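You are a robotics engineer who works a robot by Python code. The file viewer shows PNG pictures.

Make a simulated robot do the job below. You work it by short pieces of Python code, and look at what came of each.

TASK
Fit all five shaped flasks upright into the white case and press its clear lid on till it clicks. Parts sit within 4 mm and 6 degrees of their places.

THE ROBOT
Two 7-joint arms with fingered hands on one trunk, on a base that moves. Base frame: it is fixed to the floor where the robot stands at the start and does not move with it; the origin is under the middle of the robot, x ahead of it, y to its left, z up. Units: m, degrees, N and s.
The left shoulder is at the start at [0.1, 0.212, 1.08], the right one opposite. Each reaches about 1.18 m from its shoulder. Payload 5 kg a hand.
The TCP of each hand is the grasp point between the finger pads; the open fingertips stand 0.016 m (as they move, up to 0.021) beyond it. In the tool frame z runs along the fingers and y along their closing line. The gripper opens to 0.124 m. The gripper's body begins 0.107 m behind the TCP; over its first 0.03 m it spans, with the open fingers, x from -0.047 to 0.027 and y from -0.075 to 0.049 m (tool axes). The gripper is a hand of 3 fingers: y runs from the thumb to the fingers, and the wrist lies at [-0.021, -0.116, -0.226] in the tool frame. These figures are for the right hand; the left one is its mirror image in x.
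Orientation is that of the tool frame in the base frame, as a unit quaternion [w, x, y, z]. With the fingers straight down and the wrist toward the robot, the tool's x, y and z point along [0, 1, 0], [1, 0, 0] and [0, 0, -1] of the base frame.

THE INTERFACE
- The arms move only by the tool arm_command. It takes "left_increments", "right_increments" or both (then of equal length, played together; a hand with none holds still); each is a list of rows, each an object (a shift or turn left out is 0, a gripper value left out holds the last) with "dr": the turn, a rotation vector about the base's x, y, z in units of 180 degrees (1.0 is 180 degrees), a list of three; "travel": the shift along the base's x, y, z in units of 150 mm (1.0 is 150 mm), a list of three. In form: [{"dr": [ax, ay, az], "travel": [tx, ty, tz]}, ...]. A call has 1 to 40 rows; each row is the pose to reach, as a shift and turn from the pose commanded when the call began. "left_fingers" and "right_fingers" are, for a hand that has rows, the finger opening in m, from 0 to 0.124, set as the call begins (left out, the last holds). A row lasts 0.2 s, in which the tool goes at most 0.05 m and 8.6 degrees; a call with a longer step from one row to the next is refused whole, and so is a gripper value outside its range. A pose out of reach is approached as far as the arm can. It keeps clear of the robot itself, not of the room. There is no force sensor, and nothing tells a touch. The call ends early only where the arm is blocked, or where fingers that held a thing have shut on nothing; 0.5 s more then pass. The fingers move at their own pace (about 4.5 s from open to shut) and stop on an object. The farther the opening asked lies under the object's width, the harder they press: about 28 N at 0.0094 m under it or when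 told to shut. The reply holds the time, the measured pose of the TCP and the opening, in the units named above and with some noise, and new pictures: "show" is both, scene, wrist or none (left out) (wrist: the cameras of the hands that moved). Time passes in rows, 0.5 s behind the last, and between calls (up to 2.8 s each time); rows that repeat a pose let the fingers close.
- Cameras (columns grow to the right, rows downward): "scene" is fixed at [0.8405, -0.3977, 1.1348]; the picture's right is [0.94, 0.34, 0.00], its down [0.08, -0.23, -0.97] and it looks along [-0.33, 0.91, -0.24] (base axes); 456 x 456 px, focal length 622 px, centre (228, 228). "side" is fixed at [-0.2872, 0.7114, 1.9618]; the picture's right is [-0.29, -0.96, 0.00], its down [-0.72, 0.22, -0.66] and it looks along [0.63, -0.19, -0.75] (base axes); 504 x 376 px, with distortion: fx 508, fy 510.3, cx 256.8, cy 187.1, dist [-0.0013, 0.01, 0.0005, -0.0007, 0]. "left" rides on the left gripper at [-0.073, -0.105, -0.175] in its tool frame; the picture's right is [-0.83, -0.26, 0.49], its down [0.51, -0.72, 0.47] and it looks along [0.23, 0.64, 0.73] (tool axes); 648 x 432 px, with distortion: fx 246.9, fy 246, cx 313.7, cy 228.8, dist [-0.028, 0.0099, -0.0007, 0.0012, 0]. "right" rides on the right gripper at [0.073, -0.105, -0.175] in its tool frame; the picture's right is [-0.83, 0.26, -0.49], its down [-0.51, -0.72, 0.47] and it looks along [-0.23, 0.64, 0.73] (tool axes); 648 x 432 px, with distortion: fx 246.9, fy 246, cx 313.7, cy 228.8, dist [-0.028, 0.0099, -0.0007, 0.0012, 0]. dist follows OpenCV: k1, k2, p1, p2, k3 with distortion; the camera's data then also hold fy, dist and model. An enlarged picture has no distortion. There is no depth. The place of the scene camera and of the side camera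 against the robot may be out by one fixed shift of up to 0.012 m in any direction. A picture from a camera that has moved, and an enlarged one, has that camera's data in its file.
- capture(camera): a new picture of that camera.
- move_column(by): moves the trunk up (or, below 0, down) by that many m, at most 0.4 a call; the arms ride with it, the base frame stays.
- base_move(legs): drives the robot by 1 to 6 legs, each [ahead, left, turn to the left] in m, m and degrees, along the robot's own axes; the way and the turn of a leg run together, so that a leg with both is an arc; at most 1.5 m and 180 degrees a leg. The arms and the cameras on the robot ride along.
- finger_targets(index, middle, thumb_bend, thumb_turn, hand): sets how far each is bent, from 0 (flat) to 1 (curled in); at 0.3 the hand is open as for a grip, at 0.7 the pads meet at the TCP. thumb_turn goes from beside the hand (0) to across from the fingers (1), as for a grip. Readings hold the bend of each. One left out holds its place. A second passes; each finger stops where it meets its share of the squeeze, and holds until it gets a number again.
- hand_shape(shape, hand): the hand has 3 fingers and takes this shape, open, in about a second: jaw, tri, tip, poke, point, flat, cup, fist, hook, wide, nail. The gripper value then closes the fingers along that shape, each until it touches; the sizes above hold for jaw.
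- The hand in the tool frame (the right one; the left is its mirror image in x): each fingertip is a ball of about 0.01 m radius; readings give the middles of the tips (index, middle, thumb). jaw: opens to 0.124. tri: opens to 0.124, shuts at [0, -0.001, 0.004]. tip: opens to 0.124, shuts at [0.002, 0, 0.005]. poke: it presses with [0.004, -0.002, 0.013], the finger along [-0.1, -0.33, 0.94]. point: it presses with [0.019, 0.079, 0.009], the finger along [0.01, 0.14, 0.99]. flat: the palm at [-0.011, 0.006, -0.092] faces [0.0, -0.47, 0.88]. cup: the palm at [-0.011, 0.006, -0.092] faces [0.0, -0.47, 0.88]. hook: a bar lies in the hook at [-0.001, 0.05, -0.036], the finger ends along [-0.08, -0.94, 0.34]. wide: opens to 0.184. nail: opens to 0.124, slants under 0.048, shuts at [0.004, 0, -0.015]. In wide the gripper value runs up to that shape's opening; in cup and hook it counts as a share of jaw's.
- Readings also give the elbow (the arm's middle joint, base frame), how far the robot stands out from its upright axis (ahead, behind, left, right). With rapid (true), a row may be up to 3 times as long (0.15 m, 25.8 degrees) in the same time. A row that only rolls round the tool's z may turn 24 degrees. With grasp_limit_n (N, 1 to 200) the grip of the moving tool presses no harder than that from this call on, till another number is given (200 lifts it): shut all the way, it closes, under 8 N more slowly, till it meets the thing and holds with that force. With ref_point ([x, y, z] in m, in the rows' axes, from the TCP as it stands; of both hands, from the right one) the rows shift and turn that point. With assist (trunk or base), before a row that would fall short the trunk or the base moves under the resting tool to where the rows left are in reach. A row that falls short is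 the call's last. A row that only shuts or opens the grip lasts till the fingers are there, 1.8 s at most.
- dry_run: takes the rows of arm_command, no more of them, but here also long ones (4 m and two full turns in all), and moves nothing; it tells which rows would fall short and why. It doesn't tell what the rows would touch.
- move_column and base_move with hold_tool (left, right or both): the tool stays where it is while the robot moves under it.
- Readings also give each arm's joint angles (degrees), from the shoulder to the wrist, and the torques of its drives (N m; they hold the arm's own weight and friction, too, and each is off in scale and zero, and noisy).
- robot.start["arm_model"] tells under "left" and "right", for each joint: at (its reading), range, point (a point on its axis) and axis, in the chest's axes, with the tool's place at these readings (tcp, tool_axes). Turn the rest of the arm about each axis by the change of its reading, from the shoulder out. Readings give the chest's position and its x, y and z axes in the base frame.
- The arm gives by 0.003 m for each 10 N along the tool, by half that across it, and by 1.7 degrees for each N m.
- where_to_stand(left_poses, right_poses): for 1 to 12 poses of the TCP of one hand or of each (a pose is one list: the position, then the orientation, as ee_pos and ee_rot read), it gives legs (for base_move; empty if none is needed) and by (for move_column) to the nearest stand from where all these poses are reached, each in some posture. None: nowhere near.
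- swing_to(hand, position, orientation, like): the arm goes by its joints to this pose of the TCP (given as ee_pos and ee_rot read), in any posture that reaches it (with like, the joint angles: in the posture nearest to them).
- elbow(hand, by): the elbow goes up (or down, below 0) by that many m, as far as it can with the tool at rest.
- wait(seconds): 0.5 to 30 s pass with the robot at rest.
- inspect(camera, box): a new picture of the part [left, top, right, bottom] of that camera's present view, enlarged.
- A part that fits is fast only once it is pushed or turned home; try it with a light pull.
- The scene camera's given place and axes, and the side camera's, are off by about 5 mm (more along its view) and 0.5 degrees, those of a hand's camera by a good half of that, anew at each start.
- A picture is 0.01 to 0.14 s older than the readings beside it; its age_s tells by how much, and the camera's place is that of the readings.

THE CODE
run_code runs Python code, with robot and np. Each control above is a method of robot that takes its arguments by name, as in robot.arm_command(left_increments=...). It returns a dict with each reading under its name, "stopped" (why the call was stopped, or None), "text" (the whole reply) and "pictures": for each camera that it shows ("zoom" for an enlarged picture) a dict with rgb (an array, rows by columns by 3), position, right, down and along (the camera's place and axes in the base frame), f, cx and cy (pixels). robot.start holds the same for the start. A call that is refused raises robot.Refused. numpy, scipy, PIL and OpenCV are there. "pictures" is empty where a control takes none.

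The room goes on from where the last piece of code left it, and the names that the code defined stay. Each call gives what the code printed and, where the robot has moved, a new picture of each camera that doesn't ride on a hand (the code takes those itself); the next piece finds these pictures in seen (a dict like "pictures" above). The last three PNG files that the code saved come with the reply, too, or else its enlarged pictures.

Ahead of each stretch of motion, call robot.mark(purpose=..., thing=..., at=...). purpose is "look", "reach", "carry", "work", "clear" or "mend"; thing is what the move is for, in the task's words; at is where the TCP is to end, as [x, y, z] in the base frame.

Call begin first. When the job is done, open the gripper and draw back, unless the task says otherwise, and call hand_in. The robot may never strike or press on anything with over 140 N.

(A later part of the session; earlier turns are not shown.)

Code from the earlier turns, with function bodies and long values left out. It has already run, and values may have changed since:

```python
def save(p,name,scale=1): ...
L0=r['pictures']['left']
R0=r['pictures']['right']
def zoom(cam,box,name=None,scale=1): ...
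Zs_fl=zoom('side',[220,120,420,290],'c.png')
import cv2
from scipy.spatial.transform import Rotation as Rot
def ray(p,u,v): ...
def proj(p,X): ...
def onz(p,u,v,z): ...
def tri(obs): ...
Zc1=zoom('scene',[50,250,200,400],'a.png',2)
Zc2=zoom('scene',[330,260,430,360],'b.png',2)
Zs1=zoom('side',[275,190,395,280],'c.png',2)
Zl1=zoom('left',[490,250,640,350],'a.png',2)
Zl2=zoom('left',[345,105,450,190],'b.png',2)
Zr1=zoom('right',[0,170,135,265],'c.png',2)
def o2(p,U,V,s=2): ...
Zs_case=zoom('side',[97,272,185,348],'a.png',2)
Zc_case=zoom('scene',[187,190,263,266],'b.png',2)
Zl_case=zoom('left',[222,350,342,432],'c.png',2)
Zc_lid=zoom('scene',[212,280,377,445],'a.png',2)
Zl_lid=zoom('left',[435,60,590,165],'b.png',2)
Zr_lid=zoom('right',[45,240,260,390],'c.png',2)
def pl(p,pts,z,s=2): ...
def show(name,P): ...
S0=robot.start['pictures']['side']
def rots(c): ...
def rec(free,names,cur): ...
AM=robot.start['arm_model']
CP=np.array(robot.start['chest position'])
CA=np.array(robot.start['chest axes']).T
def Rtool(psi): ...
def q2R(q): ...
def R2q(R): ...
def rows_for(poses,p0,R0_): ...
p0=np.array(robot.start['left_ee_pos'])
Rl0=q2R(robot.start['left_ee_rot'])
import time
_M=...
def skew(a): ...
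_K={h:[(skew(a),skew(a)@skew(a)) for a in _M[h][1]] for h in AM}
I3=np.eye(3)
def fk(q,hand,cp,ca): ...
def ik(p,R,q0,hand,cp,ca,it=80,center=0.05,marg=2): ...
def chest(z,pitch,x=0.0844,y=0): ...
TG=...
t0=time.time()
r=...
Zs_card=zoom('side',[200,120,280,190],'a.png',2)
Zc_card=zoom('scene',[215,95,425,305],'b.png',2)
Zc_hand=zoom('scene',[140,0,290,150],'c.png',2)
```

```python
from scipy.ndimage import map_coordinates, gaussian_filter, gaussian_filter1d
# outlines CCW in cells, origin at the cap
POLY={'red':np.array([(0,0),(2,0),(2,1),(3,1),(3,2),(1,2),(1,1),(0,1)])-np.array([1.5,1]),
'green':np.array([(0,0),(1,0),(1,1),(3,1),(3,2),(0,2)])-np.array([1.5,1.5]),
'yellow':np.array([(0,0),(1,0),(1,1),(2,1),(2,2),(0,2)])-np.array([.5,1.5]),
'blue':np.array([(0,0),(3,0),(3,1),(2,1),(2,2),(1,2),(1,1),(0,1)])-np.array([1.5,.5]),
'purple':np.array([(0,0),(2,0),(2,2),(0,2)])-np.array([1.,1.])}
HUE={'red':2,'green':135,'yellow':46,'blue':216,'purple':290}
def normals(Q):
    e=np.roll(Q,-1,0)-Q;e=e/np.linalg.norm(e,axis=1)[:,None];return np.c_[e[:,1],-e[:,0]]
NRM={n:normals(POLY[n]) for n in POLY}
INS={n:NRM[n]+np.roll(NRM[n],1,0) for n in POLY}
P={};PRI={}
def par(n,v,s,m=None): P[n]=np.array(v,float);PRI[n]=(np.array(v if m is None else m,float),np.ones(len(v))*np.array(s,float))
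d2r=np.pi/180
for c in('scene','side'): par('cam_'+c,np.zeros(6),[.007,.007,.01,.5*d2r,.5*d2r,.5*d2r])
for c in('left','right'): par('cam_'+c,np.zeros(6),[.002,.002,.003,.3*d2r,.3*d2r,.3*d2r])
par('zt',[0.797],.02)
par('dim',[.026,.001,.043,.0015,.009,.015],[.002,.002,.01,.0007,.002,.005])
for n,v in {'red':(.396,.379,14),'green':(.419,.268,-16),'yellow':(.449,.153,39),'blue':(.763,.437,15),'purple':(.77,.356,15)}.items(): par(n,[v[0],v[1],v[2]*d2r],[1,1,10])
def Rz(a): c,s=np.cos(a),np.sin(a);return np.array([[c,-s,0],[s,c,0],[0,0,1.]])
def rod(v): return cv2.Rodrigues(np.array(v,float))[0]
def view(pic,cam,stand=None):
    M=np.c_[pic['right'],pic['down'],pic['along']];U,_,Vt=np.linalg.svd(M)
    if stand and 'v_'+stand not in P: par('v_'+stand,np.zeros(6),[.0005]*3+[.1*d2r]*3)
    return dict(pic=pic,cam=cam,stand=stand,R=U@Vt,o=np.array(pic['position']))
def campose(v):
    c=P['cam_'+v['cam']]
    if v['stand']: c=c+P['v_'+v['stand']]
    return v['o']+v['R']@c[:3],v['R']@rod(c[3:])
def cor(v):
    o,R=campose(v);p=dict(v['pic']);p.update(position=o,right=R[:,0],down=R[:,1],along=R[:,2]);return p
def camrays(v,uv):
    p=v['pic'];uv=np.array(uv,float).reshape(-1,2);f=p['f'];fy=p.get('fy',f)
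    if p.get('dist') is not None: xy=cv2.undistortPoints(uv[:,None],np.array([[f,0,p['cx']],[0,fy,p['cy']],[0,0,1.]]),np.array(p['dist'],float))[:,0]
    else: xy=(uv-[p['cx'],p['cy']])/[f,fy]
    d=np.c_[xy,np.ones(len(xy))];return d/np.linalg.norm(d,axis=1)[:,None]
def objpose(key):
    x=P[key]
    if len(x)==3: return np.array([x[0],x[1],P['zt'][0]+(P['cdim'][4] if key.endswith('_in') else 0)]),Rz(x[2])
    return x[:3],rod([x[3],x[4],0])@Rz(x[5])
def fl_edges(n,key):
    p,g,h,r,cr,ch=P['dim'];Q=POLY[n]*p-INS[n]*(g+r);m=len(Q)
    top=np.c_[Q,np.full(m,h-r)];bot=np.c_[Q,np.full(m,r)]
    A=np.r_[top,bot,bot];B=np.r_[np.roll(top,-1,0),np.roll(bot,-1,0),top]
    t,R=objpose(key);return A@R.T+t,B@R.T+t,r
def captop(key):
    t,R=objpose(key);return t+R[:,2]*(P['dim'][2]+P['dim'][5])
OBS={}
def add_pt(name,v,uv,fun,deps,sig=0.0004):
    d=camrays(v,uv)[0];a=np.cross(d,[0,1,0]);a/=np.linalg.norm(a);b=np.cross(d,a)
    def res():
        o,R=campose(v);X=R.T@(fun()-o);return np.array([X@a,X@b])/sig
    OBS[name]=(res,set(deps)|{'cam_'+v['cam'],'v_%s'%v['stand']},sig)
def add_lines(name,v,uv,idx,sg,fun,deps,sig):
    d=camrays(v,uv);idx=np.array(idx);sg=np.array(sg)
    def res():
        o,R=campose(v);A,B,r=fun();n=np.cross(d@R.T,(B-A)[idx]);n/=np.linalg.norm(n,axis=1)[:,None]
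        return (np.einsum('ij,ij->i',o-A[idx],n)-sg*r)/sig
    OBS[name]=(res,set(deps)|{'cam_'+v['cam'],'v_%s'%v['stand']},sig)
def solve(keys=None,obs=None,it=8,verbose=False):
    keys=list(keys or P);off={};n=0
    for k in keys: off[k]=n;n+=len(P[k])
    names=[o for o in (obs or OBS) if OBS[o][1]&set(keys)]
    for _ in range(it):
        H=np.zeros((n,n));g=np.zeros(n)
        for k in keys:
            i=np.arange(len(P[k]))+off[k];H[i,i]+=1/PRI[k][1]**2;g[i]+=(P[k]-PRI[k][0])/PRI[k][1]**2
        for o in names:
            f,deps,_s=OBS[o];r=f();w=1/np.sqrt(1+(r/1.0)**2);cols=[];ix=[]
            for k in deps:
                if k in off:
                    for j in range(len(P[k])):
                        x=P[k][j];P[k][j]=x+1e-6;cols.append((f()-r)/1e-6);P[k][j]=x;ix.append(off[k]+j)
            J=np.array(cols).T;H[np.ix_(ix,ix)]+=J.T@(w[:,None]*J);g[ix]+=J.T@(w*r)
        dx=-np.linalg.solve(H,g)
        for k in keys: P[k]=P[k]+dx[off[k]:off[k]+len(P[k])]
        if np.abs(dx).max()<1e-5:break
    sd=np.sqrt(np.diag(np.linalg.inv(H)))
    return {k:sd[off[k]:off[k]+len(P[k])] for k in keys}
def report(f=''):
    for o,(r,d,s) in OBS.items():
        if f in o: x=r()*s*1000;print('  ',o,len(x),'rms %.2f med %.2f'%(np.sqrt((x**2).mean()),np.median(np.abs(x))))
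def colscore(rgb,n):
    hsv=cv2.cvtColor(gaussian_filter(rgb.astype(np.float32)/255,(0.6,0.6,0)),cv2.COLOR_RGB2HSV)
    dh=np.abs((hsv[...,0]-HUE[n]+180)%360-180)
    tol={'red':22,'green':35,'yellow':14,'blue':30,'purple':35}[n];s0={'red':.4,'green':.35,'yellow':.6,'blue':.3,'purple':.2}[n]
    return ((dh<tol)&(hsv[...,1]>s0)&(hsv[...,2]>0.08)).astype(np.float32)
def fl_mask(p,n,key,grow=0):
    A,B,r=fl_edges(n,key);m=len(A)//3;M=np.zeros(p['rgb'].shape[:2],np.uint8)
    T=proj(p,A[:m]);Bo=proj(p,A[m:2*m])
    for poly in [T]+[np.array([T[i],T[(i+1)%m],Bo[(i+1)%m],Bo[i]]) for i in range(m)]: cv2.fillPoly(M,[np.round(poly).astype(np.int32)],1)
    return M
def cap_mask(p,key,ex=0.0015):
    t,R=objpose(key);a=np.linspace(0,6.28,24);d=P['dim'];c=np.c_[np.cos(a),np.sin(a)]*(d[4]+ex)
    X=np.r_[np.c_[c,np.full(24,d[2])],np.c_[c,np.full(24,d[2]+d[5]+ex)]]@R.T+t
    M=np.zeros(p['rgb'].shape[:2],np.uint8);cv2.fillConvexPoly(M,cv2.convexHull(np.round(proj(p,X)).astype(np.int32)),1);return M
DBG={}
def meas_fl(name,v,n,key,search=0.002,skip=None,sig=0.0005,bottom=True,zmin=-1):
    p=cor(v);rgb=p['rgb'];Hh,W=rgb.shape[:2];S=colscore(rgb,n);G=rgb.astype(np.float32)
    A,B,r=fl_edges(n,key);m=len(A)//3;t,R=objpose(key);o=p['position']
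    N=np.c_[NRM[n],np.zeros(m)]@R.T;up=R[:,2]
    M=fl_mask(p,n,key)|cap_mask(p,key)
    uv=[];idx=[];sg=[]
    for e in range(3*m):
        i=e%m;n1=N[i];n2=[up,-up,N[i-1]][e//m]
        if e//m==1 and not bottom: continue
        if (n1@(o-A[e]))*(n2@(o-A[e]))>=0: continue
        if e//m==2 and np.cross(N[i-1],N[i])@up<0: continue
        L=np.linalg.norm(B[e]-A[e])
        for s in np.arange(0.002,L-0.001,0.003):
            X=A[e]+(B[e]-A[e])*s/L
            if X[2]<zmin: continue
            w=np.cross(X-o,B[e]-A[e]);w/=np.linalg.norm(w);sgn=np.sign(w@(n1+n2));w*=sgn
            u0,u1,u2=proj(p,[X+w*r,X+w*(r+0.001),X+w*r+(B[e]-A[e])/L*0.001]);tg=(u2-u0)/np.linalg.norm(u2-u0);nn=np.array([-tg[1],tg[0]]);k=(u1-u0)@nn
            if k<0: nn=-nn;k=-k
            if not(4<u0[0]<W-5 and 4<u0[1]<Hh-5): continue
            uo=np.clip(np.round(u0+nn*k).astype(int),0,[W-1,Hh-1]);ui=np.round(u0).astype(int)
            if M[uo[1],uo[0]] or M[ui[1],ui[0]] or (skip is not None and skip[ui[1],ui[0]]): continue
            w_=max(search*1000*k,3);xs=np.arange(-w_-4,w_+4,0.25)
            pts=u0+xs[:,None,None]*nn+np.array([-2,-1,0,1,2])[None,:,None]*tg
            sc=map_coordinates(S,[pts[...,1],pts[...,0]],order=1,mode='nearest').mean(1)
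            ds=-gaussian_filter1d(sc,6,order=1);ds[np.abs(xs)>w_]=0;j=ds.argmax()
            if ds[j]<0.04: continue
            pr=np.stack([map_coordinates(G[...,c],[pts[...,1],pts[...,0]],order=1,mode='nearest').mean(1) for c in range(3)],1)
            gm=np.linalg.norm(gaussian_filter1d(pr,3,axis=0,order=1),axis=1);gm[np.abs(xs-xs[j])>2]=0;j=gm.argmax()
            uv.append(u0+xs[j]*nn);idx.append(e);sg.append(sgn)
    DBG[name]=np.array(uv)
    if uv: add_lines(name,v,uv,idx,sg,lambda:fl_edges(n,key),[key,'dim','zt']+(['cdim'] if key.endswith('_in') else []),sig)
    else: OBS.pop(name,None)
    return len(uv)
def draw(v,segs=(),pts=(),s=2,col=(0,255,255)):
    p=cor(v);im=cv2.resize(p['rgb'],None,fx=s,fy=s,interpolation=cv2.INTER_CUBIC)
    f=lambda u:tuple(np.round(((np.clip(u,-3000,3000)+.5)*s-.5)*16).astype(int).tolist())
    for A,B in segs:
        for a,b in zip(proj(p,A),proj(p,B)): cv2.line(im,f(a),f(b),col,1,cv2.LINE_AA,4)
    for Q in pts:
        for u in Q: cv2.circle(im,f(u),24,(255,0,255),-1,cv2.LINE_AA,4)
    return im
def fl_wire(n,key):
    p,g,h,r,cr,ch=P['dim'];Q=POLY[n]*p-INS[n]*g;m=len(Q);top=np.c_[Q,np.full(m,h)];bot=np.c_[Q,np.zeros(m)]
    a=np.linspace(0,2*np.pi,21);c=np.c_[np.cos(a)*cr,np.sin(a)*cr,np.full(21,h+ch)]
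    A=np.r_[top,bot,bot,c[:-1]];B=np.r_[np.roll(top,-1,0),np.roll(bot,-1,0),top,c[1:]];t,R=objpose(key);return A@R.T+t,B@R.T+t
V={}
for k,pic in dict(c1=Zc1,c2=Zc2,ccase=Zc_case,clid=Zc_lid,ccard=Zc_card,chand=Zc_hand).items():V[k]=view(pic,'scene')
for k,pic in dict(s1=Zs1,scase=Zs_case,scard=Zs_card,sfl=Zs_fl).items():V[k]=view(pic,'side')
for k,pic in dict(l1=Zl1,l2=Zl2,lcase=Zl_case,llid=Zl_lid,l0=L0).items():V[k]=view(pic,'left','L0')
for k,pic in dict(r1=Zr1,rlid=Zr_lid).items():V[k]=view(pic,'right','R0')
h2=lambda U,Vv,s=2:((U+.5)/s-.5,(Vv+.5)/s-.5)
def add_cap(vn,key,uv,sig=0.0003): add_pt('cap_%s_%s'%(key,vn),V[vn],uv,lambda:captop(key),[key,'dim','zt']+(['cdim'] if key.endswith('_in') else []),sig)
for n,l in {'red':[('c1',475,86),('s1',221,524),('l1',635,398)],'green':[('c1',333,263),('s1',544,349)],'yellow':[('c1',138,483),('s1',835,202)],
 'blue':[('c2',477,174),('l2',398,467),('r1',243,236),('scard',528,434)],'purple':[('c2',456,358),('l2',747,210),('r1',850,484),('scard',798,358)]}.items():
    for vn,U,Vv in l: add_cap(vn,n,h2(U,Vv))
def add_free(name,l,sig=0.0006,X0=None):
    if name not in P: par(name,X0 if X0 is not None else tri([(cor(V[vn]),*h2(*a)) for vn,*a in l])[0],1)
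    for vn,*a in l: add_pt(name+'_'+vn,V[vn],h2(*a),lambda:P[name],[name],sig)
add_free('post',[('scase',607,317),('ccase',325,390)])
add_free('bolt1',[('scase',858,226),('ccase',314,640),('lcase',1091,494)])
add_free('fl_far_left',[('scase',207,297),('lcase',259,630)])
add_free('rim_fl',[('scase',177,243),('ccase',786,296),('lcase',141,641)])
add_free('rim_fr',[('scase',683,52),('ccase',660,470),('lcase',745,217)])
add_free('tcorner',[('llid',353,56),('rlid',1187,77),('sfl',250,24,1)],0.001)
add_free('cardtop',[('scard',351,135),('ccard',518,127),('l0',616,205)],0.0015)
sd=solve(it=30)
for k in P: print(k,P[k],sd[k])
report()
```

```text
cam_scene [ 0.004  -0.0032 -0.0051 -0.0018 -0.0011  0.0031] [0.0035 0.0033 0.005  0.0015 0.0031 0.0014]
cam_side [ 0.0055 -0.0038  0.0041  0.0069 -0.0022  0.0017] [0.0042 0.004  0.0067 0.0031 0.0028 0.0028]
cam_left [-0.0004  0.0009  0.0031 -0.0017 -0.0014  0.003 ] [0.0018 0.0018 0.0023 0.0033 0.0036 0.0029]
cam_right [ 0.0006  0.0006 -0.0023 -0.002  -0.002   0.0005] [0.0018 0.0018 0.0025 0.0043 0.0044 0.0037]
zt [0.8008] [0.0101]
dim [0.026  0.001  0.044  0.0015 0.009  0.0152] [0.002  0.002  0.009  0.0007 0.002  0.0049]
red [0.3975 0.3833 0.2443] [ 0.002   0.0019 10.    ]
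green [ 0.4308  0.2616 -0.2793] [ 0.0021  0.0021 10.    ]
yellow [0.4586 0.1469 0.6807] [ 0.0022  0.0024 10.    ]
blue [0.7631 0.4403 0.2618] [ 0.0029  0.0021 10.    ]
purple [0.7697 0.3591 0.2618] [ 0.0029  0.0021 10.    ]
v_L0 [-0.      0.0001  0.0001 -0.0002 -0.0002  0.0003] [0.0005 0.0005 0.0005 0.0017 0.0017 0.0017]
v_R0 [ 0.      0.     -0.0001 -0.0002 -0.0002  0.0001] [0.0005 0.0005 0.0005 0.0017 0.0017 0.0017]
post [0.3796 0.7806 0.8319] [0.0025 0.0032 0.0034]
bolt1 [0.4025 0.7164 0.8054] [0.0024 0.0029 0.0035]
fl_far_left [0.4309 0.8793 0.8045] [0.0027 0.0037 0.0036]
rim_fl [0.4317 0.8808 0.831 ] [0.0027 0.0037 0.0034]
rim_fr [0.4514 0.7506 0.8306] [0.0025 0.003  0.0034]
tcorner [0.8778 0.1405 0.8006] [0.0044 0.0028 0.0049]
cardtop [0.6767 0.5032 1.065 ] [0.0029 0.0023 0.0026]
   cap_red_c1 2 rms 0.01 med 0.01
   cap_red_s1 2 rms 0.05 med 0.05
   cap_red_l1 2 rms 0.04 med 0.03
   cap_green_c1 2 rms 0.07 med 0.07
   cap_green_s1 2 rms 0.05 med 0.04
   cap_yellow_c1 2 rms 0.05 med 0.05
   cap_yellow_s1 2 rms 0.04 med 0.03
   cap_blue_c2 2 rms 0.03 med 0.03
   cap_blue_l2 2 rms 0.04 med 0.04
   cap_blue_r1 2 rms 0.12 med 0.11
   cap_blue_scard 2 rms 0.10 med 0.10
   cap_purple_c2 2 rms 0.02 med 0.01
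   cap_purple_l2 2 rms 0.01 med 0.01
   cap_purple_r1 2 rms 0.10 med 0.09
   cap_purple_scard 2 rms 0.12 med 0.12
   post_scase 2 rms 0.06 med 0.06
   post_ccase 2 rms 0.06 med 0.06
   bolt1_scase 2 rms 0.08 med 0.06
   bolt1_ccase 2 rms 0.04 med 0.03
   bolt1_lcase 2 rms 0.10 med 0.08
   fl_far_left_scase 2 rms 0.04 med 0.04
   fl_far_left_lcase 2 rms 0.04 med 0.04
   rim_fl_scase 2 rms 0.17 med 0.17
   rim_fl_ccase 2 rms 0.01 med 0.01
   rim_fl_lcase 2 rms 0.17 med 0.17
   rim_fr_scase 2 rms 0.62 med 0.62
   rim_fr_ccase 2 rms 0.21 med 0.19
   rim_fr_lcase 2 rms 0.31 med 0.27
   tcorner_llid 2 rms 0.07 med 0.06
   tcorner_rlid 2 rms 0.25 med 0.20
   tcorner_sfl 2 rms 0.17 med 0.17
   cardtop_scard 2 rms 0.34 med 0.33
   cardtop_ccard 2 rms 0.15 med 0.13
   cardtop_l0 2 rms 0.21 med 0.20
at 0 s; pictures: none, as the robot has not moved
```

```python
par('zt',[0.8008],.02)
FV={'red':['c1','s1','l1'],'green':['c1','s1'],'yellow':['c1','s1'],'blue':['c2','l2','r1','scard'],'purple':['c2','l2','r1','scard']}
for srch in (0.003,0.0015,0.001):
    for n,l in FV.items():
        for vn in l: meas_fl('e_%s_%s'%(n,vn),V[vn],n,n,srch)
    sd=solve(it=10)
for k in ['zt','dim']+list(FV)+['cam_left','cam_side','cam_scene']: print(k,P[k],sd[k], np.degrees(P[k][2]) if k in FV else '')
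report('e_')
save(draw(V['c1'],[fl_wire(n,n) for n in('red','green','yellow')],[DBG['e_%s_c1'%n] for n in('red','green','yellow')]),'a.png')
save(draw(V['l2'],[fl_wire(n,n) for n in('blue','purple')],[DBG['e_%s_l2'%n] for n in('blue','purple')]),'b.png')
save(draw(V['s1'],[fl_wire(n,n) for n in('red','green','yellow')],[DBG['e_%s_s1'%n] for n in('red','green','yellow')]),'c.png')
```

```text
zt [0.8061] [0.0031] 
dim [0.0255 0.0011 0.044  0.0012 0.009  0.015 ] [0.0001 0.0001 0.0003 0.0002 0.002  0.0002] 
red [0.3986 0.3848 0.2345] [0.0018 0.0016 0.0037] 13.436371626043258
green [ 0.4317  0.2635 -0.2746] [0.0018 0.0016 0.0042] -15.734731726778655
yellow [0.4599 0.1504 0.6623] [0.0019 0.0019 0.0048] 37.948422109589565
blue [0.7616 0.4408 0.2481] [0.0025 0.0018 0.0038] 14.216992813156129
purple [0.7679 0.3604 0.2497] [0.0025 0.0017 0.0042] 14.3086448364481
cam_left [-0.      0.0003  0.0027  0.001  -0.0041  0.0027] [0.0016 0.0017 0.002  0.0023 0.0025 0.0026] 
cam_side [ 0.0052 -0.002   0.0148  0.0098 -0.0022  0.0024] [0.0032 0.0023 0.0058 0.0012 0.0021 0.0023] 
cam_scene [ 0.0048 -0.0071  0.0028 -0.0006 -0.0018  0.0028] [0.003  0.0026 0.0043 0.0007 0.0028 0.0008] 
   cap_blue_c2 2 rms 0.55 med 0.55
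   cap_blue_l2 2 rms 0.29 med 0.25
   cap_blue_r1 2 rms 0.01 med 0.01
   cap_blue_scard 2 rms 0.40 med 0.34
   cap_purple_c2 2 rms 0.35 med 0.34
   cap_purple_l2 2 rms 0.32 med 0.25
   cap_purple_r1 2 rms 0.09 med 0.06
   cap_purple_scard 2 rms 0.23 med 0.22
   e_red_c1 68 rms 0.32 med 0.18
   e_red_s1 92 rms 0.13 med 0.15
   e_red_l1 99 rms 0.21 med 0.17
   e_green_c1 62 rms 0.14 med 0.09
   e_green_s1 66 rms 0.59 med 0.17
   e_yellow_c1 68 rms 0.44 med 0.26
   e_yellow_s1 64 rms 0.80 med 0.15
   e_blue_c2 58 rms 0.56 med 0.28
   e_blue_l2 65 rms 0.40 med 0.17
   e_blue_r1 62 rms 0.17 med 0.12
   e_blue_scard 36 rms 0.14 med 0.01
   e_purple_c2 51 rms 0.36 med 0.10
   e_purple_l2 72 rms 0.17 med 0.17
   e_purple_r1 73 rms 0.14 med 0.12
   e_purple_scard 73 rms 0.18 med 0.14
at 0 s; pictures: a.png, b.png, c.png
```

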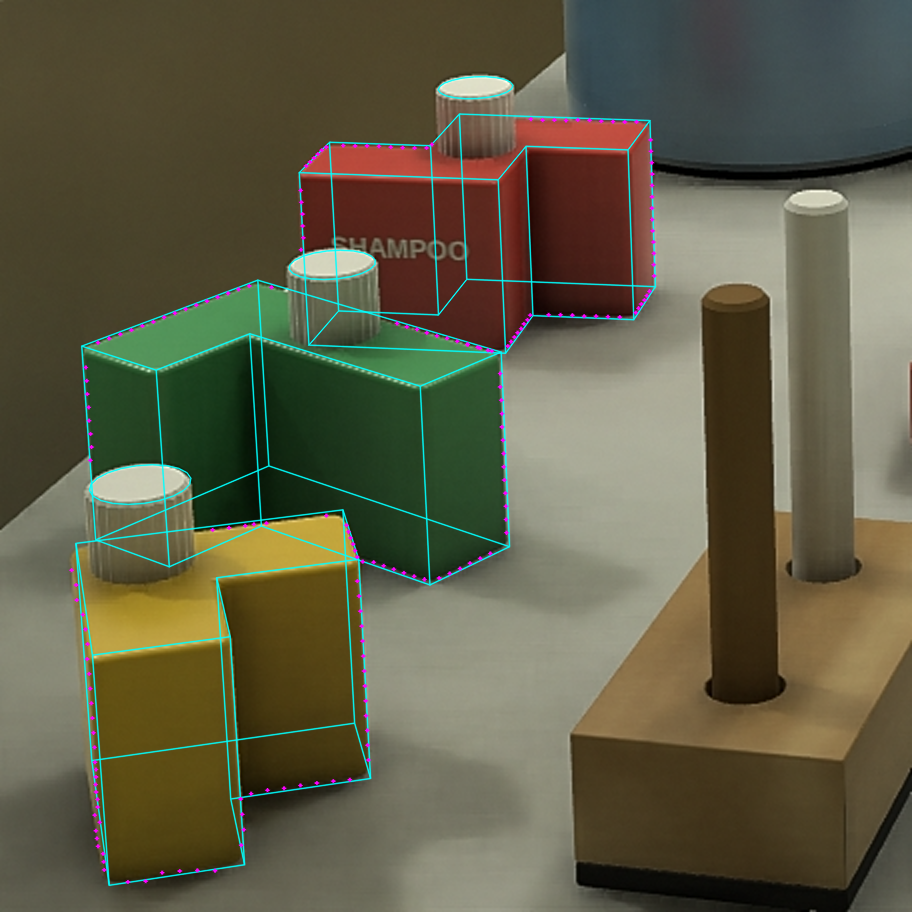

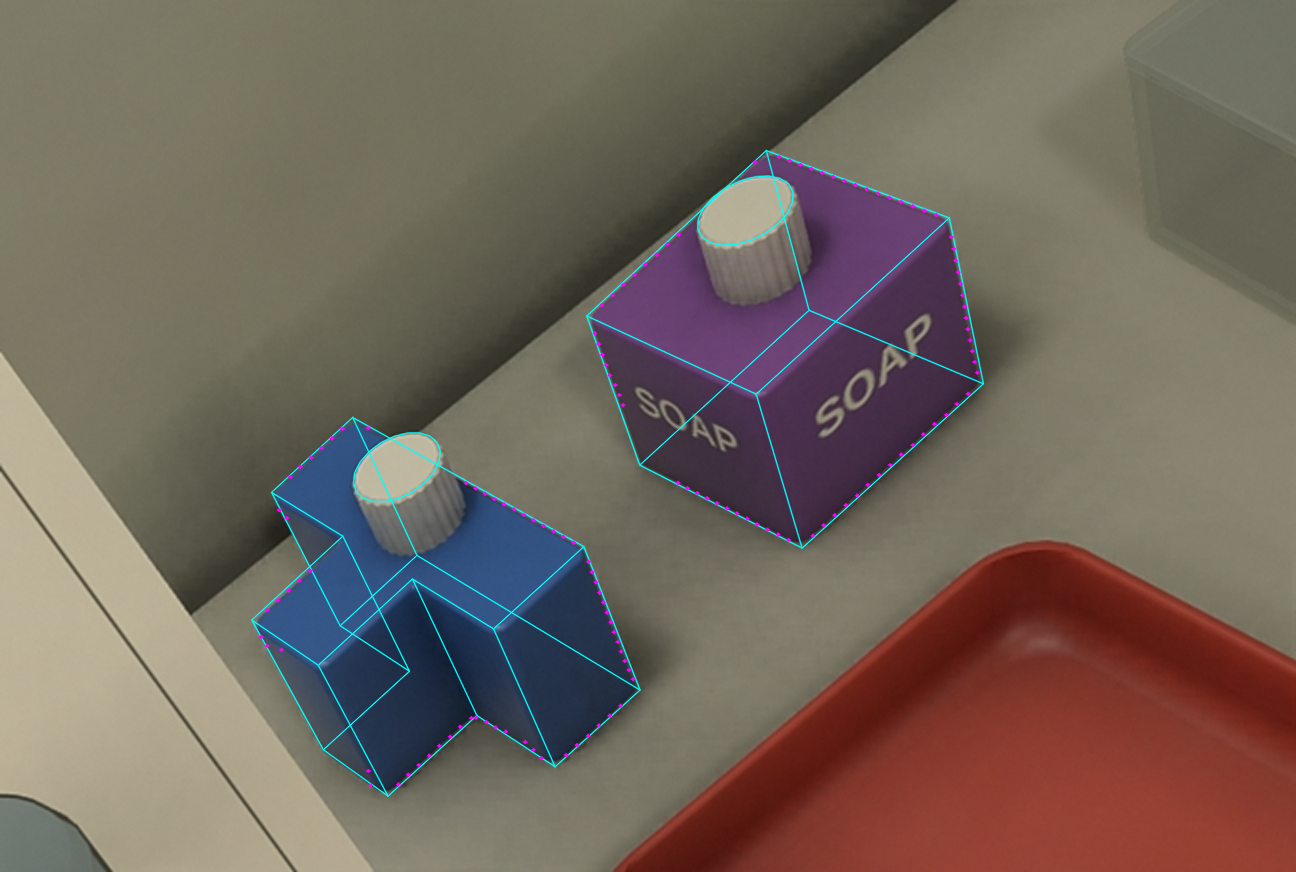

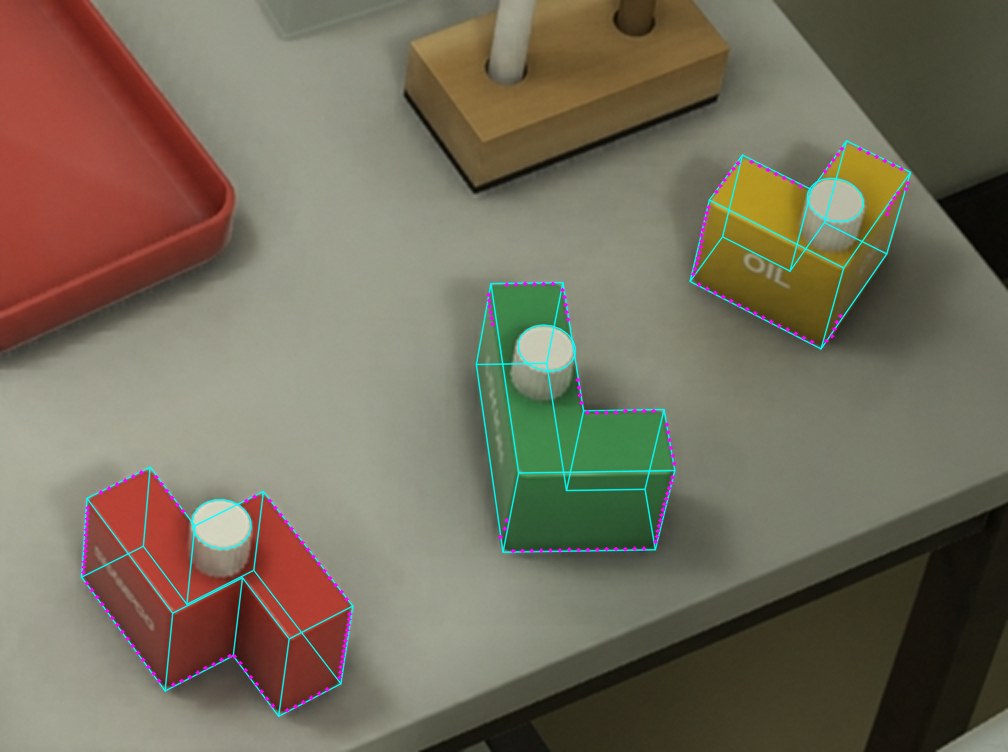

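```python
def boxfor(cam,pic,X,m=6):
    uv=proj(pic,X);H,W=pic['rgb'].shape[:2];lo=uv.min(0)-m;hi=uv.max(0)+m
    c=(lo+hi)/2;h=(hi-lo)/2;k=max(h[0]/W,h[1]/H,1/12.);h=np.array([W,H])*min(k,0.5)
    c=np.clip(c,h,[W,H]-h);return [float(x) for x in np.r_[c-h,c+h]]
Za=zoom('left',boxfor('left',cor(V['l0']),[P['rim_fr']]),'a.png',2.4)
Zb=zoom('left',boxfor('left',cor(V['l0']),[P['rim_fl']]),'b.png',2.4)
save(Zc_case['rgb'][120:340,270:450],'c.png',5)
print(Za['f'],Zb['f'],Zl_case['f'])
```

```text
1444.5 1424.8 1261.1
at 0 s; pictures: a.png, b.png, c.png
```

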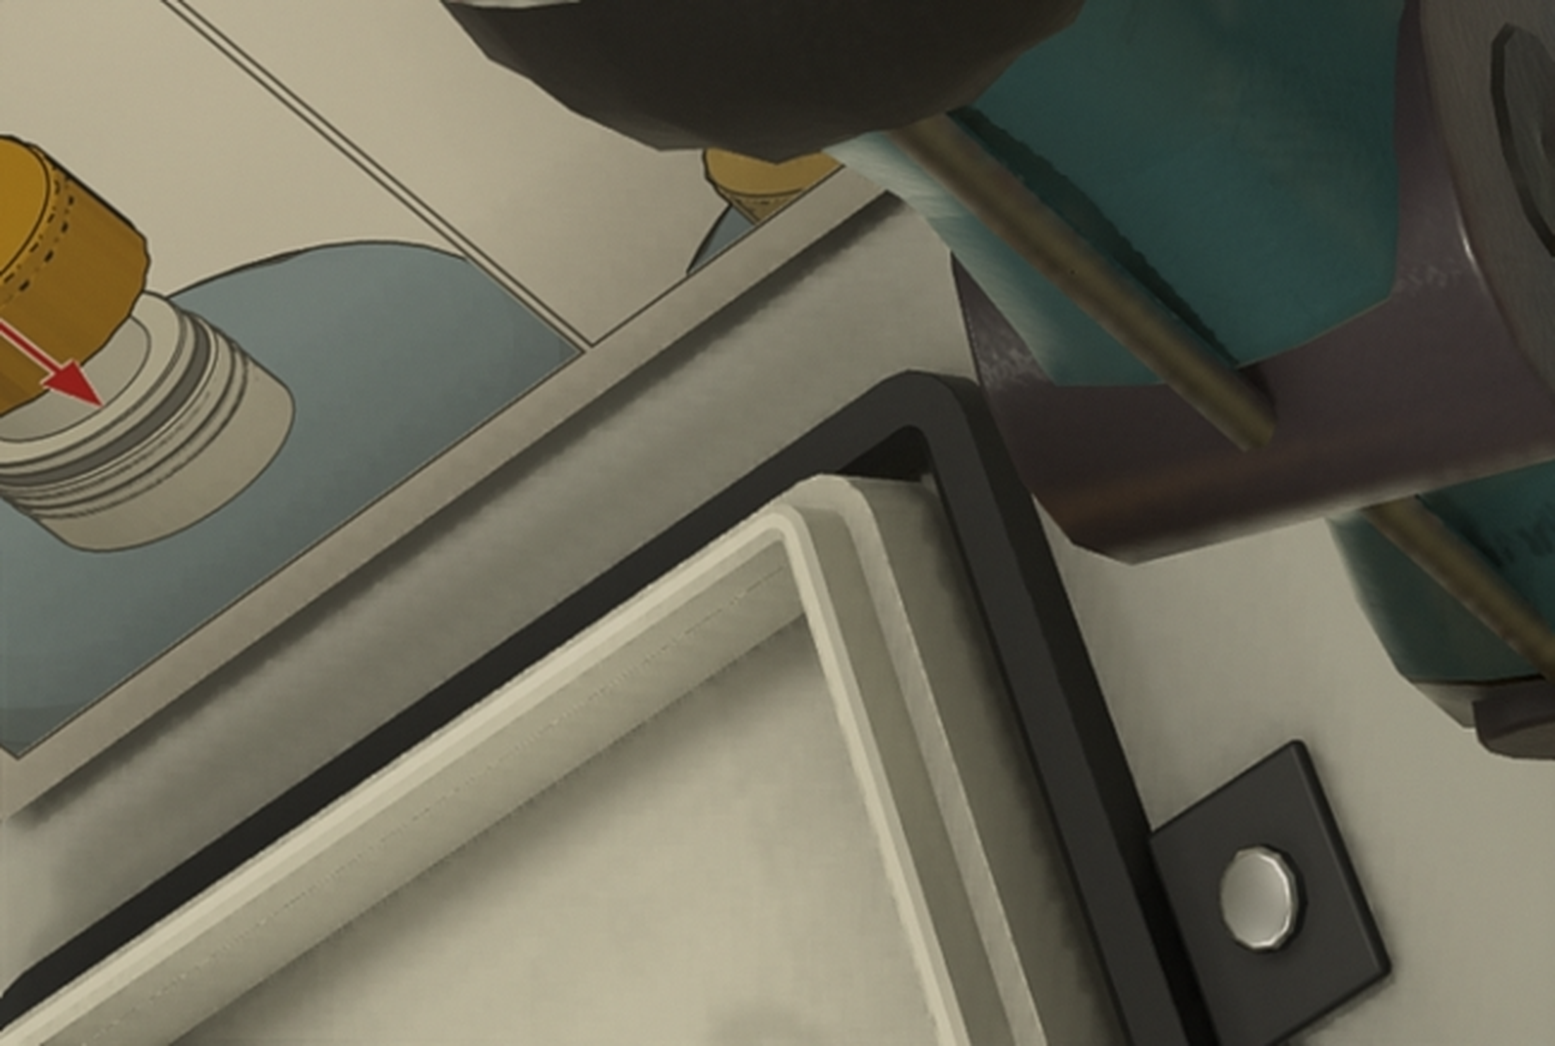

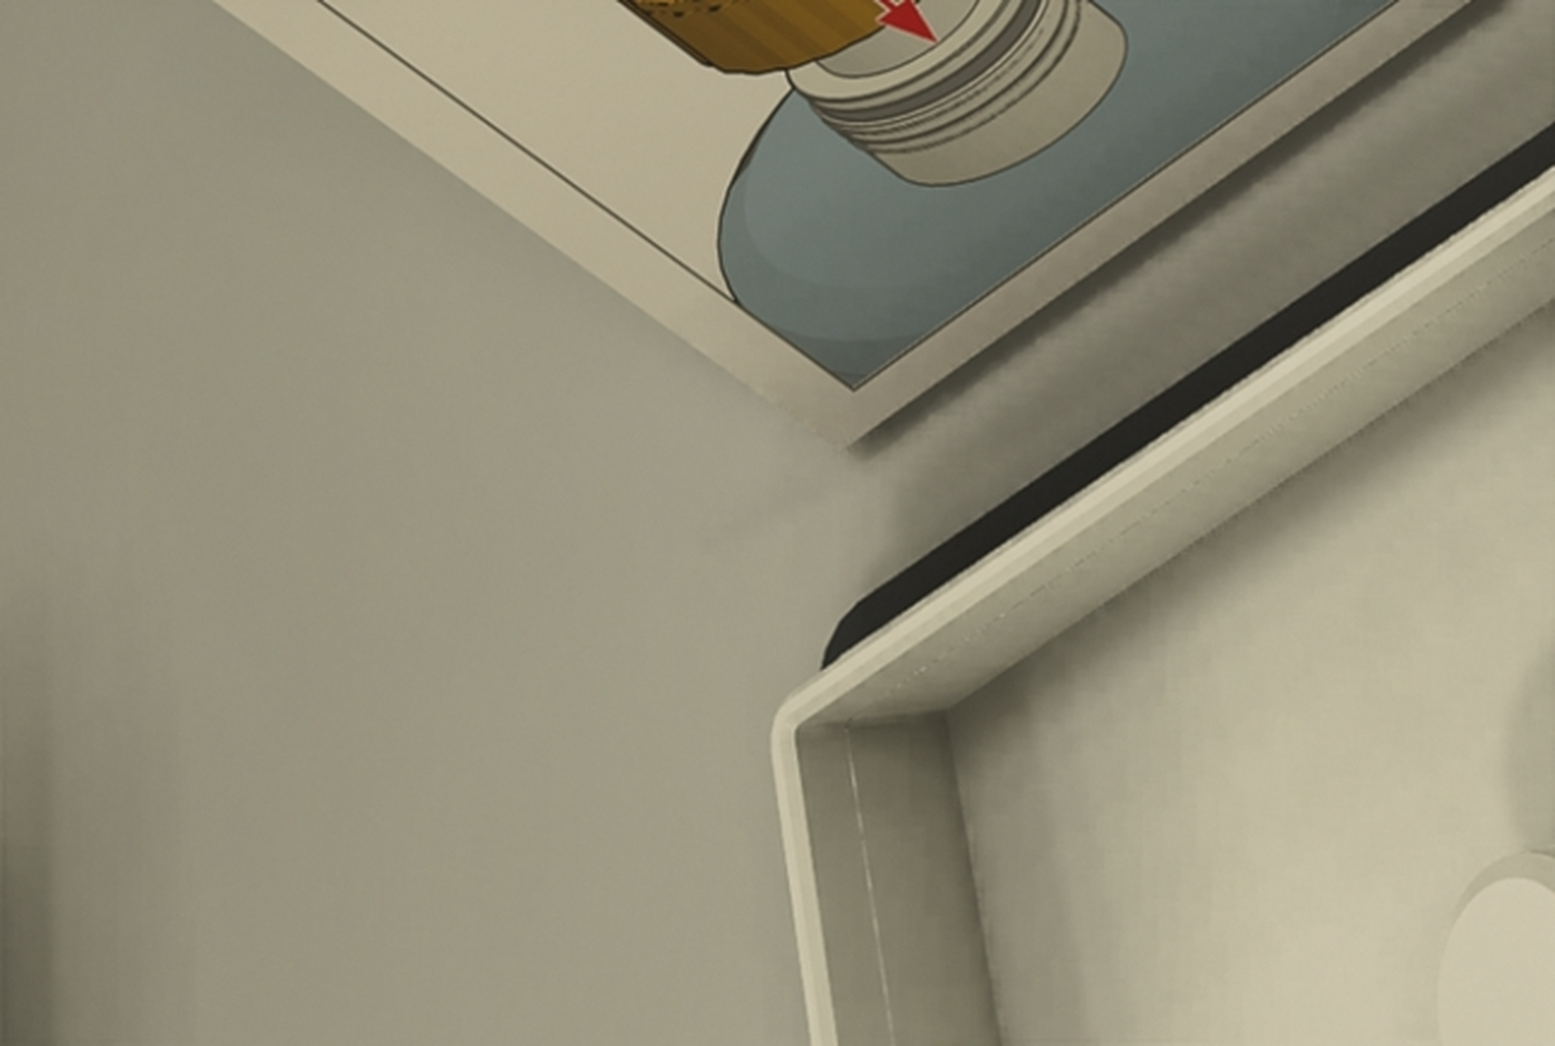

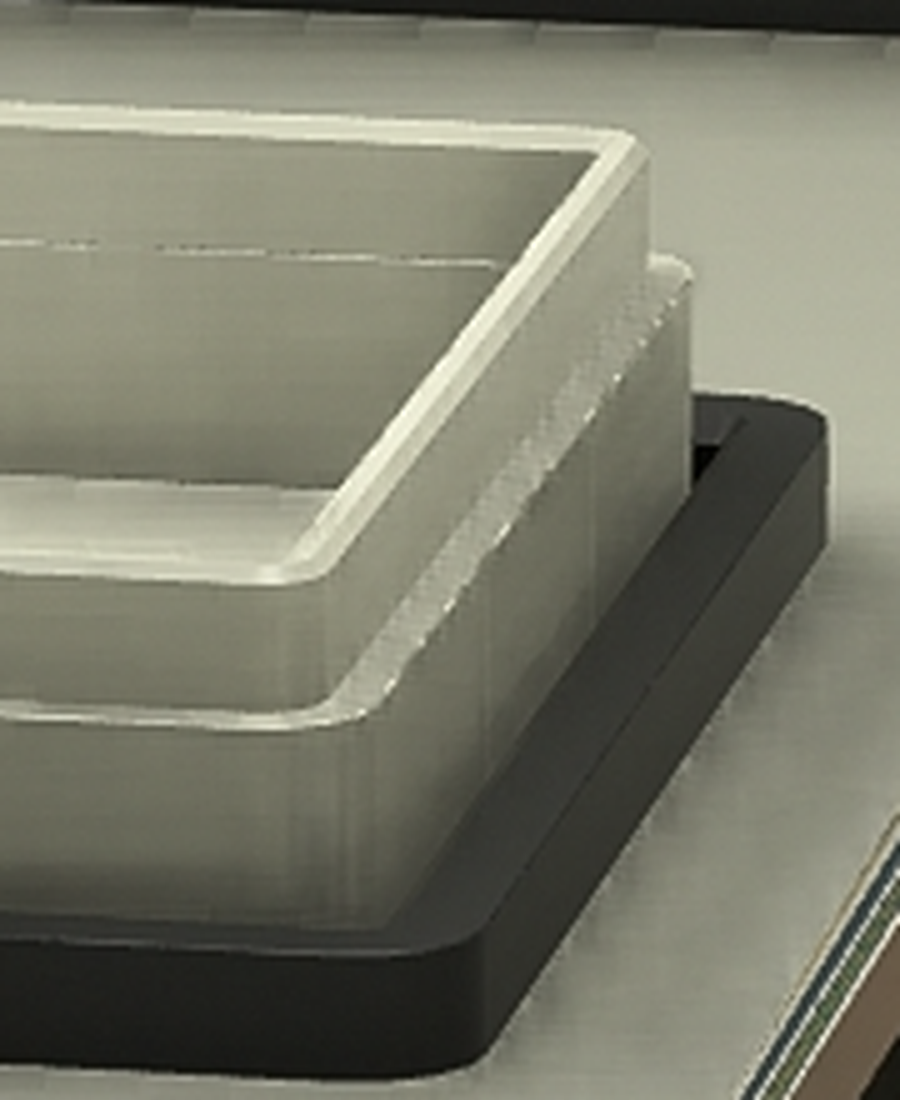

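```python
for n in POLY: par('off_'+n,[0,0],1e-5 if n in('red','purple') else .002)
def fl_poly(n,extra=0): p,g=P['dim'][:2];return POLY[n]*p-INS[n]*(g+extra)-P['off_'+n]
def fl_edges(n,key):
    p,g,h,r,cr,ch=P['dim'];Q=fl_poly(n,r);m=len(Q)
    top=np.c_[Q,np.full(m,h-r)];bot=np.c_[Q,np.full(m,r)]
    A=np.r_[top,bot,bot];B=np.r_[np.roll(top,-1,0),np.roll(bot,-1,0),top]
    t,R=objpose(key);return A@R.T+t,B@R.T+t,r
def fl_wire(n,key):
    p,g,h,r,cr,ch=P['dim'];Q=fl_poly(n);m=len(Q);top=np.c_[Q,np.full(m,h)];bot=np.c_[Q,np.zeros(m)]
    a=np.linspace(0,2*np.pi,21);c=np.c_[np.cos(a)*cr,np.sin(a)*cr,np.full(21,h+ch)]
    A=np.r_[top,bot,bot,c[:-1]];B=np.r_[np.roll(top,-1,0),np.roll(bot,-1,0),top,c[1:]];t,R=objpose(key);return A@R.T+t,B@R.T+t
def meas_fl(name,v,n,key,search=0.002,skip=None,sig=0.0005,bottom=True,zmin=-1,graze=0.3,extra=()):
    p=cor(v);rgb=p['rgb'];Hh,W=rgb.shape[:2];S=colscore(rgb,n);G=rgb.astype(np.float32)
    A,B,r=fl_edges(n,key);m=len(A)//3;t,R=objpose(key);o=p['position']
    N=np.c_[NRM[n],np.zeros(m)]@R.T;up=R[:,2]
    M=fl_mask(p,n,key)|cap_mask(p,key)
    uv=[];idx=[];sg=[]
    for e in range(3*m):
        i=e%m;n1=N[i];n2=[up,-up,N[i-1]][e//m];dv=(o-A[e])/np.linalg.norm(o-A[e])
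        if e//m==1 and not bottom: continue
        if (n1@dv)*(n2@dv)>=0 or max(n1@dv,n2@dv)<graze: continue
        if e//m==2 and np.cross(N[i-1],N[i])@up<0: continue
        L=np.linalg.norm(B[e]-A[e])
        for s in np.arange(0.002,L-0.001,0.003):
            X=A[e]+(B[e]-A[e])*s/L
            if X[2]<zmin: continue
            w=np.cross(X-o,B[e]-A[e]);w/=np.linalg.norm(w);sgn=np.sign(w@(n1+n2));w*=sgn
            u0,u1,u2=proj(p,[X+w*r,X+w*(r+0.001),X+w*r+(B[e]-A[e])/L*0.001]);tg=(u2-u0)/np.linalg.norm(u2-u0);nn=np.array([-tg[1],tg[0]]);k=(u1-u0)@nn
            if k<0: nn=-nn;k=-k
            if not(4<u0[0]<W-5 and 4<u0[1]<Hh-5): continue
            uo=np.clip(np.round(u0+nn*k).astype(int),0,[W-1,Hh-1]);ui=np.round(u0).astype(int)
            if M[uo[1],uo[0]] or M[ui[1],ui[0]] or (skip is not None and skip[ui[1],ui[0]]): continue
            w_=max(search*1000*k,3);xs=np.arange(-w_-6,w_+6,0.25)
            pts=u0+xs[:,None,None]*nn+np.array([-2,-1,0,1,2])[None,:,None]*tg
            sc=map_coordinates(S,[pts[...,1],pts[...,0]],order=1,mode='nearest').mean(1)
            ds=-gaussian_filter1d(sc,6,order=1);ds[np.abs(xs)>w_]=0;j=ds.argmax()
            if ds[j]<0.045 or abs(xs[j])>w_-0.3: continue
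            pr=np.stack([map_coordinates(G[...,c],[pts[...,1],pts[...,0]],order=1,mode='nearest').mean(1) for c in range(3)],1)
            gm=np.linalg.norm(gaussian_filter1d(pr,3,axis=0,order=1),axis=1);gm[np.abs(xs-xs[j])>2]=0;j=gm.argmax()
            uv.append(u0+xs[j]*nn);idx.append(e);sg.append(sgn)
    DBG[name]=np.array(uv)
    if uv: add_lines(name,v,uv,idx,sg,lambda:fl_edges(n,key),[key,'dim','zt','off_'+n]+(['cdim'] if key.endswith('_in') else [])+list(extra),sig)
    else: OBS.pop(name,None)
    return len(uv)
# case
print(P['rim_fl'],P['rim_fr'],P['post'],P['fl_far_left'])
yaw=np.arctan2(*(P['rim_fl']-P['rim_fr'])[[1,0]])-np.pi/2
c=(P['rim_fl']+P['rim_fr'])/2-Rz(yaw)@[0.0528,0,0]
par('case',[c[0],c[1],yaw],[1,1,10]);par('frame',[c[0],c[1],yaw],[1,1,10])
# a, b, H, t, floor, step z, t2, chamfer
par('cdim',[.0518,.0645,.029,.003,.003,.020,.006,.001],[.003,.003,.003,.001,.001,.003,.002,.0003])
par('fdim',[.0518+.0135,.0645+.0135,.008],.005)
SQ=np.array([(-1,-1),(1,-1),(1,1),(-1,1)],float);SN=normals(SQ)
def rings(key,rs):
    A=np.concatenate([np.c_[SQ*[a,b],np.full(4,z)] for a,b,z in rs]);B=np.concatenate([np.c_[np.roll(SQ,-1,0)*[a,b],np.full(4,z)] for a,b,z in rs])
    t,R=objpose(key);return A@R.T+t,B@R.T+t,0.
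def case_edges(key='case'):
    a,b,H,t,zf,zs,t2,c=P['cdim'];return rings(key,[(a,b,H-c),(a+t,b+t,H-c),(a+t2,b+t2,zs),(a,b,zf)])
def frame_edges():
    a,b,h=P['fdim'];return rings('frame',[(a,b,h),(a,b,0)])
def line_search(p,A,B,wdir,pol,search,skip=None,end=0.007,thr=2.5,step=0.003,test=None,G=None):
    if G is None: G=p['rgb'].astype(np.float32).mean(2)
    Hh,W=G.shape;L=np.linalg.norm(B-A);e=(B-A)/L;o=p['position']
    ss=np.arange(end,L-end,step);w=np.cross(A-o,e);w/=np.linalg.norm(w);w*=np.sign(w@wdir)
    X=A+ss[:,None]*e
    if ((X-o)@p['along']).min()<0.02: return []
    u0=proj(p,X);ok=(u0[:,0]>6)&(u0[:,0]<W-7)&(u0[:,1]>6)&(u0[:,1]<Hh-7)
    if skip is not None: ui=np.clip(np.round(u0).astype(int),0,[W-1,Hh-1]);ok&=skip[ui[:,1],ui[:,0]]==0
    if ok.sum()<4: return []
    X=X[ok];ss=ss[ok];k=np.linalg.norm(proj(p,X+w*.001)-proj(p,X),axis=1).mean()*1000
    st=0.25/k;xs=np.arange(-search-4/k,search+4/k,st)
    Y=X[:,None,None]+xs[None,:,None,None]*w+np.linspace(-.001,.001,7)[None,None,:,None]*e
    u=proj(p,Y.reshape(-1,3));pr=map_coordinates(G,[u[:,1],u[:,0]],order=1,mode='nearest').reshape(Y.shape[:3]).mean(2)
    g=gaussian_filter1d(pr,3,axis=1,order=1)*4;g=np.abs(g) if pol==0 else g*pol
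    gc=np.sqrt(np.clip(g,0,25));tt=(ss-ss[0])/max(ss[-1]-ss[0],1e-6);cand=np.arange(16,len(xs)-16,2);best=(-1,)
    for j0 in cand:
        jj=np.round(j0+(cand[:,None]-j0)*tt).astype(int);sc=gc[np.arange(len(ss)),jj].sum(1);b=sc.argmax()
        if sc[b]>best[0]: best=(sc[b],jj[b])
    out=[]
    for i,j in enumerate(best[1]):
        jm=j-4+g[i,j-4:j+5].argmax()
        if abs(jm-j)<4 and g[i,jm]>thr and (test is None or test(pr[i,max(jm-10,0)],pr[i,min(jm+10,len(xs)-1)])): out.append(proj(p,X[i]+xs[jm]*w)[0])
    return out if len(out)>=4 else []
def ringmask(p,X,dil=0):
    M=np.zeros(p['rgb'].shape[:2],np.uint8);cv2.fillConvexPoly(M,cv2.convexHull(np.round(np.clip(proj(p,X),-2e4,2e4)).astype(np.int32)),1)
    if dil>0:M=cv2.dilate(M,np.ones((dil,dil),np.uint8))
    if dil<0:M=cv2.erode(M,np.ones((-dil,-dil),np.uint8))
    return M
UP=np.array([0,0,1.])
def meas_case(vn,key='case',search=0.0015,skip=None,sig=0.0005,floor=True):
    v=V[vn];p=cor(v);o=p['position'];A,B,_=case_edges(key);t,R=objpose(key);N=np.c_[SN,np.zeros(4)]@R.T
    if skip is None: skip=np.zeros(p['rgb'].shape[:2],np.uint8)
    uv=[];idx=[]
    for e in range(16 if floor else 12):
        i=e%4;k=e//4;dv=o-A[e];f=N[i]@dv/np.hypot(N[i]@dv,dv[2])
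        if k in(0,3) and f>-0.15: continue
        if k in(1,2) and f<0.15: continue
        sk=skip|(1-ringmask(p,A[:4],-15)) if k==3 else skip
        r=line_search(p,A[e],B[e],UP,0 if k==3 else 1,search,sk,test=lambda a,b:min(a,b)>60)
        uv+=r;idx+=[e]*len(r)
    DBG['case_'+vn]=np.array(uv);OBS.pop('case_'+vn,None)
    if uv: add_lines('case_'+vn,v,uv,idx,np.zeros(len(uv)),lambda:case_edges(key),[key,'cdim','zt'],sig)
    cm=ringmask(p,A[:12],9)|skip;A,B,_=frame_edges();uv2=[];idx=[]
    for i in range(4):
        e=i+(4 if N[i]@(o-A[i])>0 else 0)
        r=line_search(p,A[e],B[e],N[i],1,search,cm,end=0.01,thr=6,test=lambda a,b:a<70 and b>80);uv2+=r;idx+=[e]*len(r)
    DBG['frame_'+vn]=np.array(uv2);OBS.pop('frame_'+vn,None)
    if uv2: add_lines('frame_'+vn,v,uv2,idx,np.zeros(len(uv2)),frame_edges,['frame','fdim','zt'],sig)
    return len(uv),len(uv2)
for k in list(OBS):
    if k.startswith('rim_f'): OBS.pop(k)
for srch in (0.002,0.001):
    for vn in('scase','ccase','lcase'): print(meas_case(vn,search=srch))
    for n,l in FV.items():
        for vn in l: meas_fl('e_%s_%s'%(n,vn),V[vn],n,n,srch)
    sd=solve(it=10)
def shw(*ks):
    for k in ks: print(k,P[k],'+-',sd.get(k),'yaw %.2f'%np.degrees(P[k][-1]))
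shw('zt','dim','case','frame','cdim','fdim',*FV,*['off_'+n for n in FV],'post')
report('case');
for vn,f in zip(('scase','ccase','lcase'),'abc'): save(draw(V[vn],[],[DBG['case_'+vn],DBG['frame_'+vn]]),f+'.png')
```

```text
[0.4323 0.8765 0.8371] [0.4519 0.7476 0.8366] [0.3807 0.7777 0.838 ] [0.4319 0.8753 0.8098]
(135, 75)
(146, 58)
(145, 29)
(157, 77)
(199, 62)
(146, 62)
zt [0.8027] +- [0.003] yaw 45.99
dim [0.0257 0.0009 0.0445 0.002  0.009  0.015 ] +- [0.0001 0.0001 0.0003 0.0003 0.002  0.0002] yaw 0.86
case [0.3887 0.8061 0.1442] +- [0.0023 0.0029 0.0029] yaw 8.26
frame [0.3891 0.8039 0.1443] +- [0.0024 0.0055 0.003 ] yaw 8.27
cdim [0.052  0.0646 0.0315 0.0033 0.0042 0.0217 0.0069 0.001 ] +- [0.0003 0.0005 0.0004 0.0004 0.0002 0.0002 0.0004 0.0003] yaw 0.06
fdim [0.0676 0.078  0.0092] +- [0.0004 0.005  0.001 ] yaw 0.52
red [0.3978 0.3837 0.2343] +- [0.0018 0.0016 0.0039] yaw 13.42
green [ 0.4308  0.2629 -0.2728] +- [0.0019 0.0017 0.0045] yaw -15.63
yellow [0.4585 0.1489 0.6687] +- [0.0019 0.0019 0.0059] yaw 38.31
blue [0.7614 0.4407 0.2513] +- [0.0025 0.0018 0.004 ] yaw 14.40
purple [0.7682 0.3601 0.2502] +- [0.0025 0.0018 0.0043] yaw 14.33
off_red [-0.  0.] +- [0. 0.] yaw 0.00
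off_green [-0.0005  0.0006] +- [0.0003 0.0003] yaw 0.04
off_yellow [-0.0001  0.0008] +- [0.0002 0.0004] yaw 0.05
off_blue [-0.0003 -0.    ] +- [0.0002 0.0002] yaw -0.00
off_purple [-0. -0.] +- [0. 0.] yaw -0.00
post [0.3796 0.7787 0.8347] +- [0.0023 0.0028 0.0029] yaw 47.82
   post_scase 2 rms 0.08 med 0.08
   post_ccase 2 rms 0.08 med 0.08
   bolt1_scase 2 rms 0.08 med 0.06
   bolt1_ccase 2 rms 0.17 med 0.17
   bolt1_lcase 2 rms 0.13 med 0.10
   fl_far_left_scase 2 rms 0.03 med 0.03
   fl_far_left_lcase 2 rms 0.03 med 0.03
   case_scase 157 rms 0.12 med 0.08
   frame_scase 77 rms 0.04 med 0.03
   case_ccase 199 rms 0.12 med 0.08
   frame_ccase 62 rms 0.07 med 0.04
   case_lcase 146 rms 0.06 med 0.04
   frame_lcase 62 rms 0.04 med 0.03
at 0 s; pictures: a.png, b.png, c.png
```

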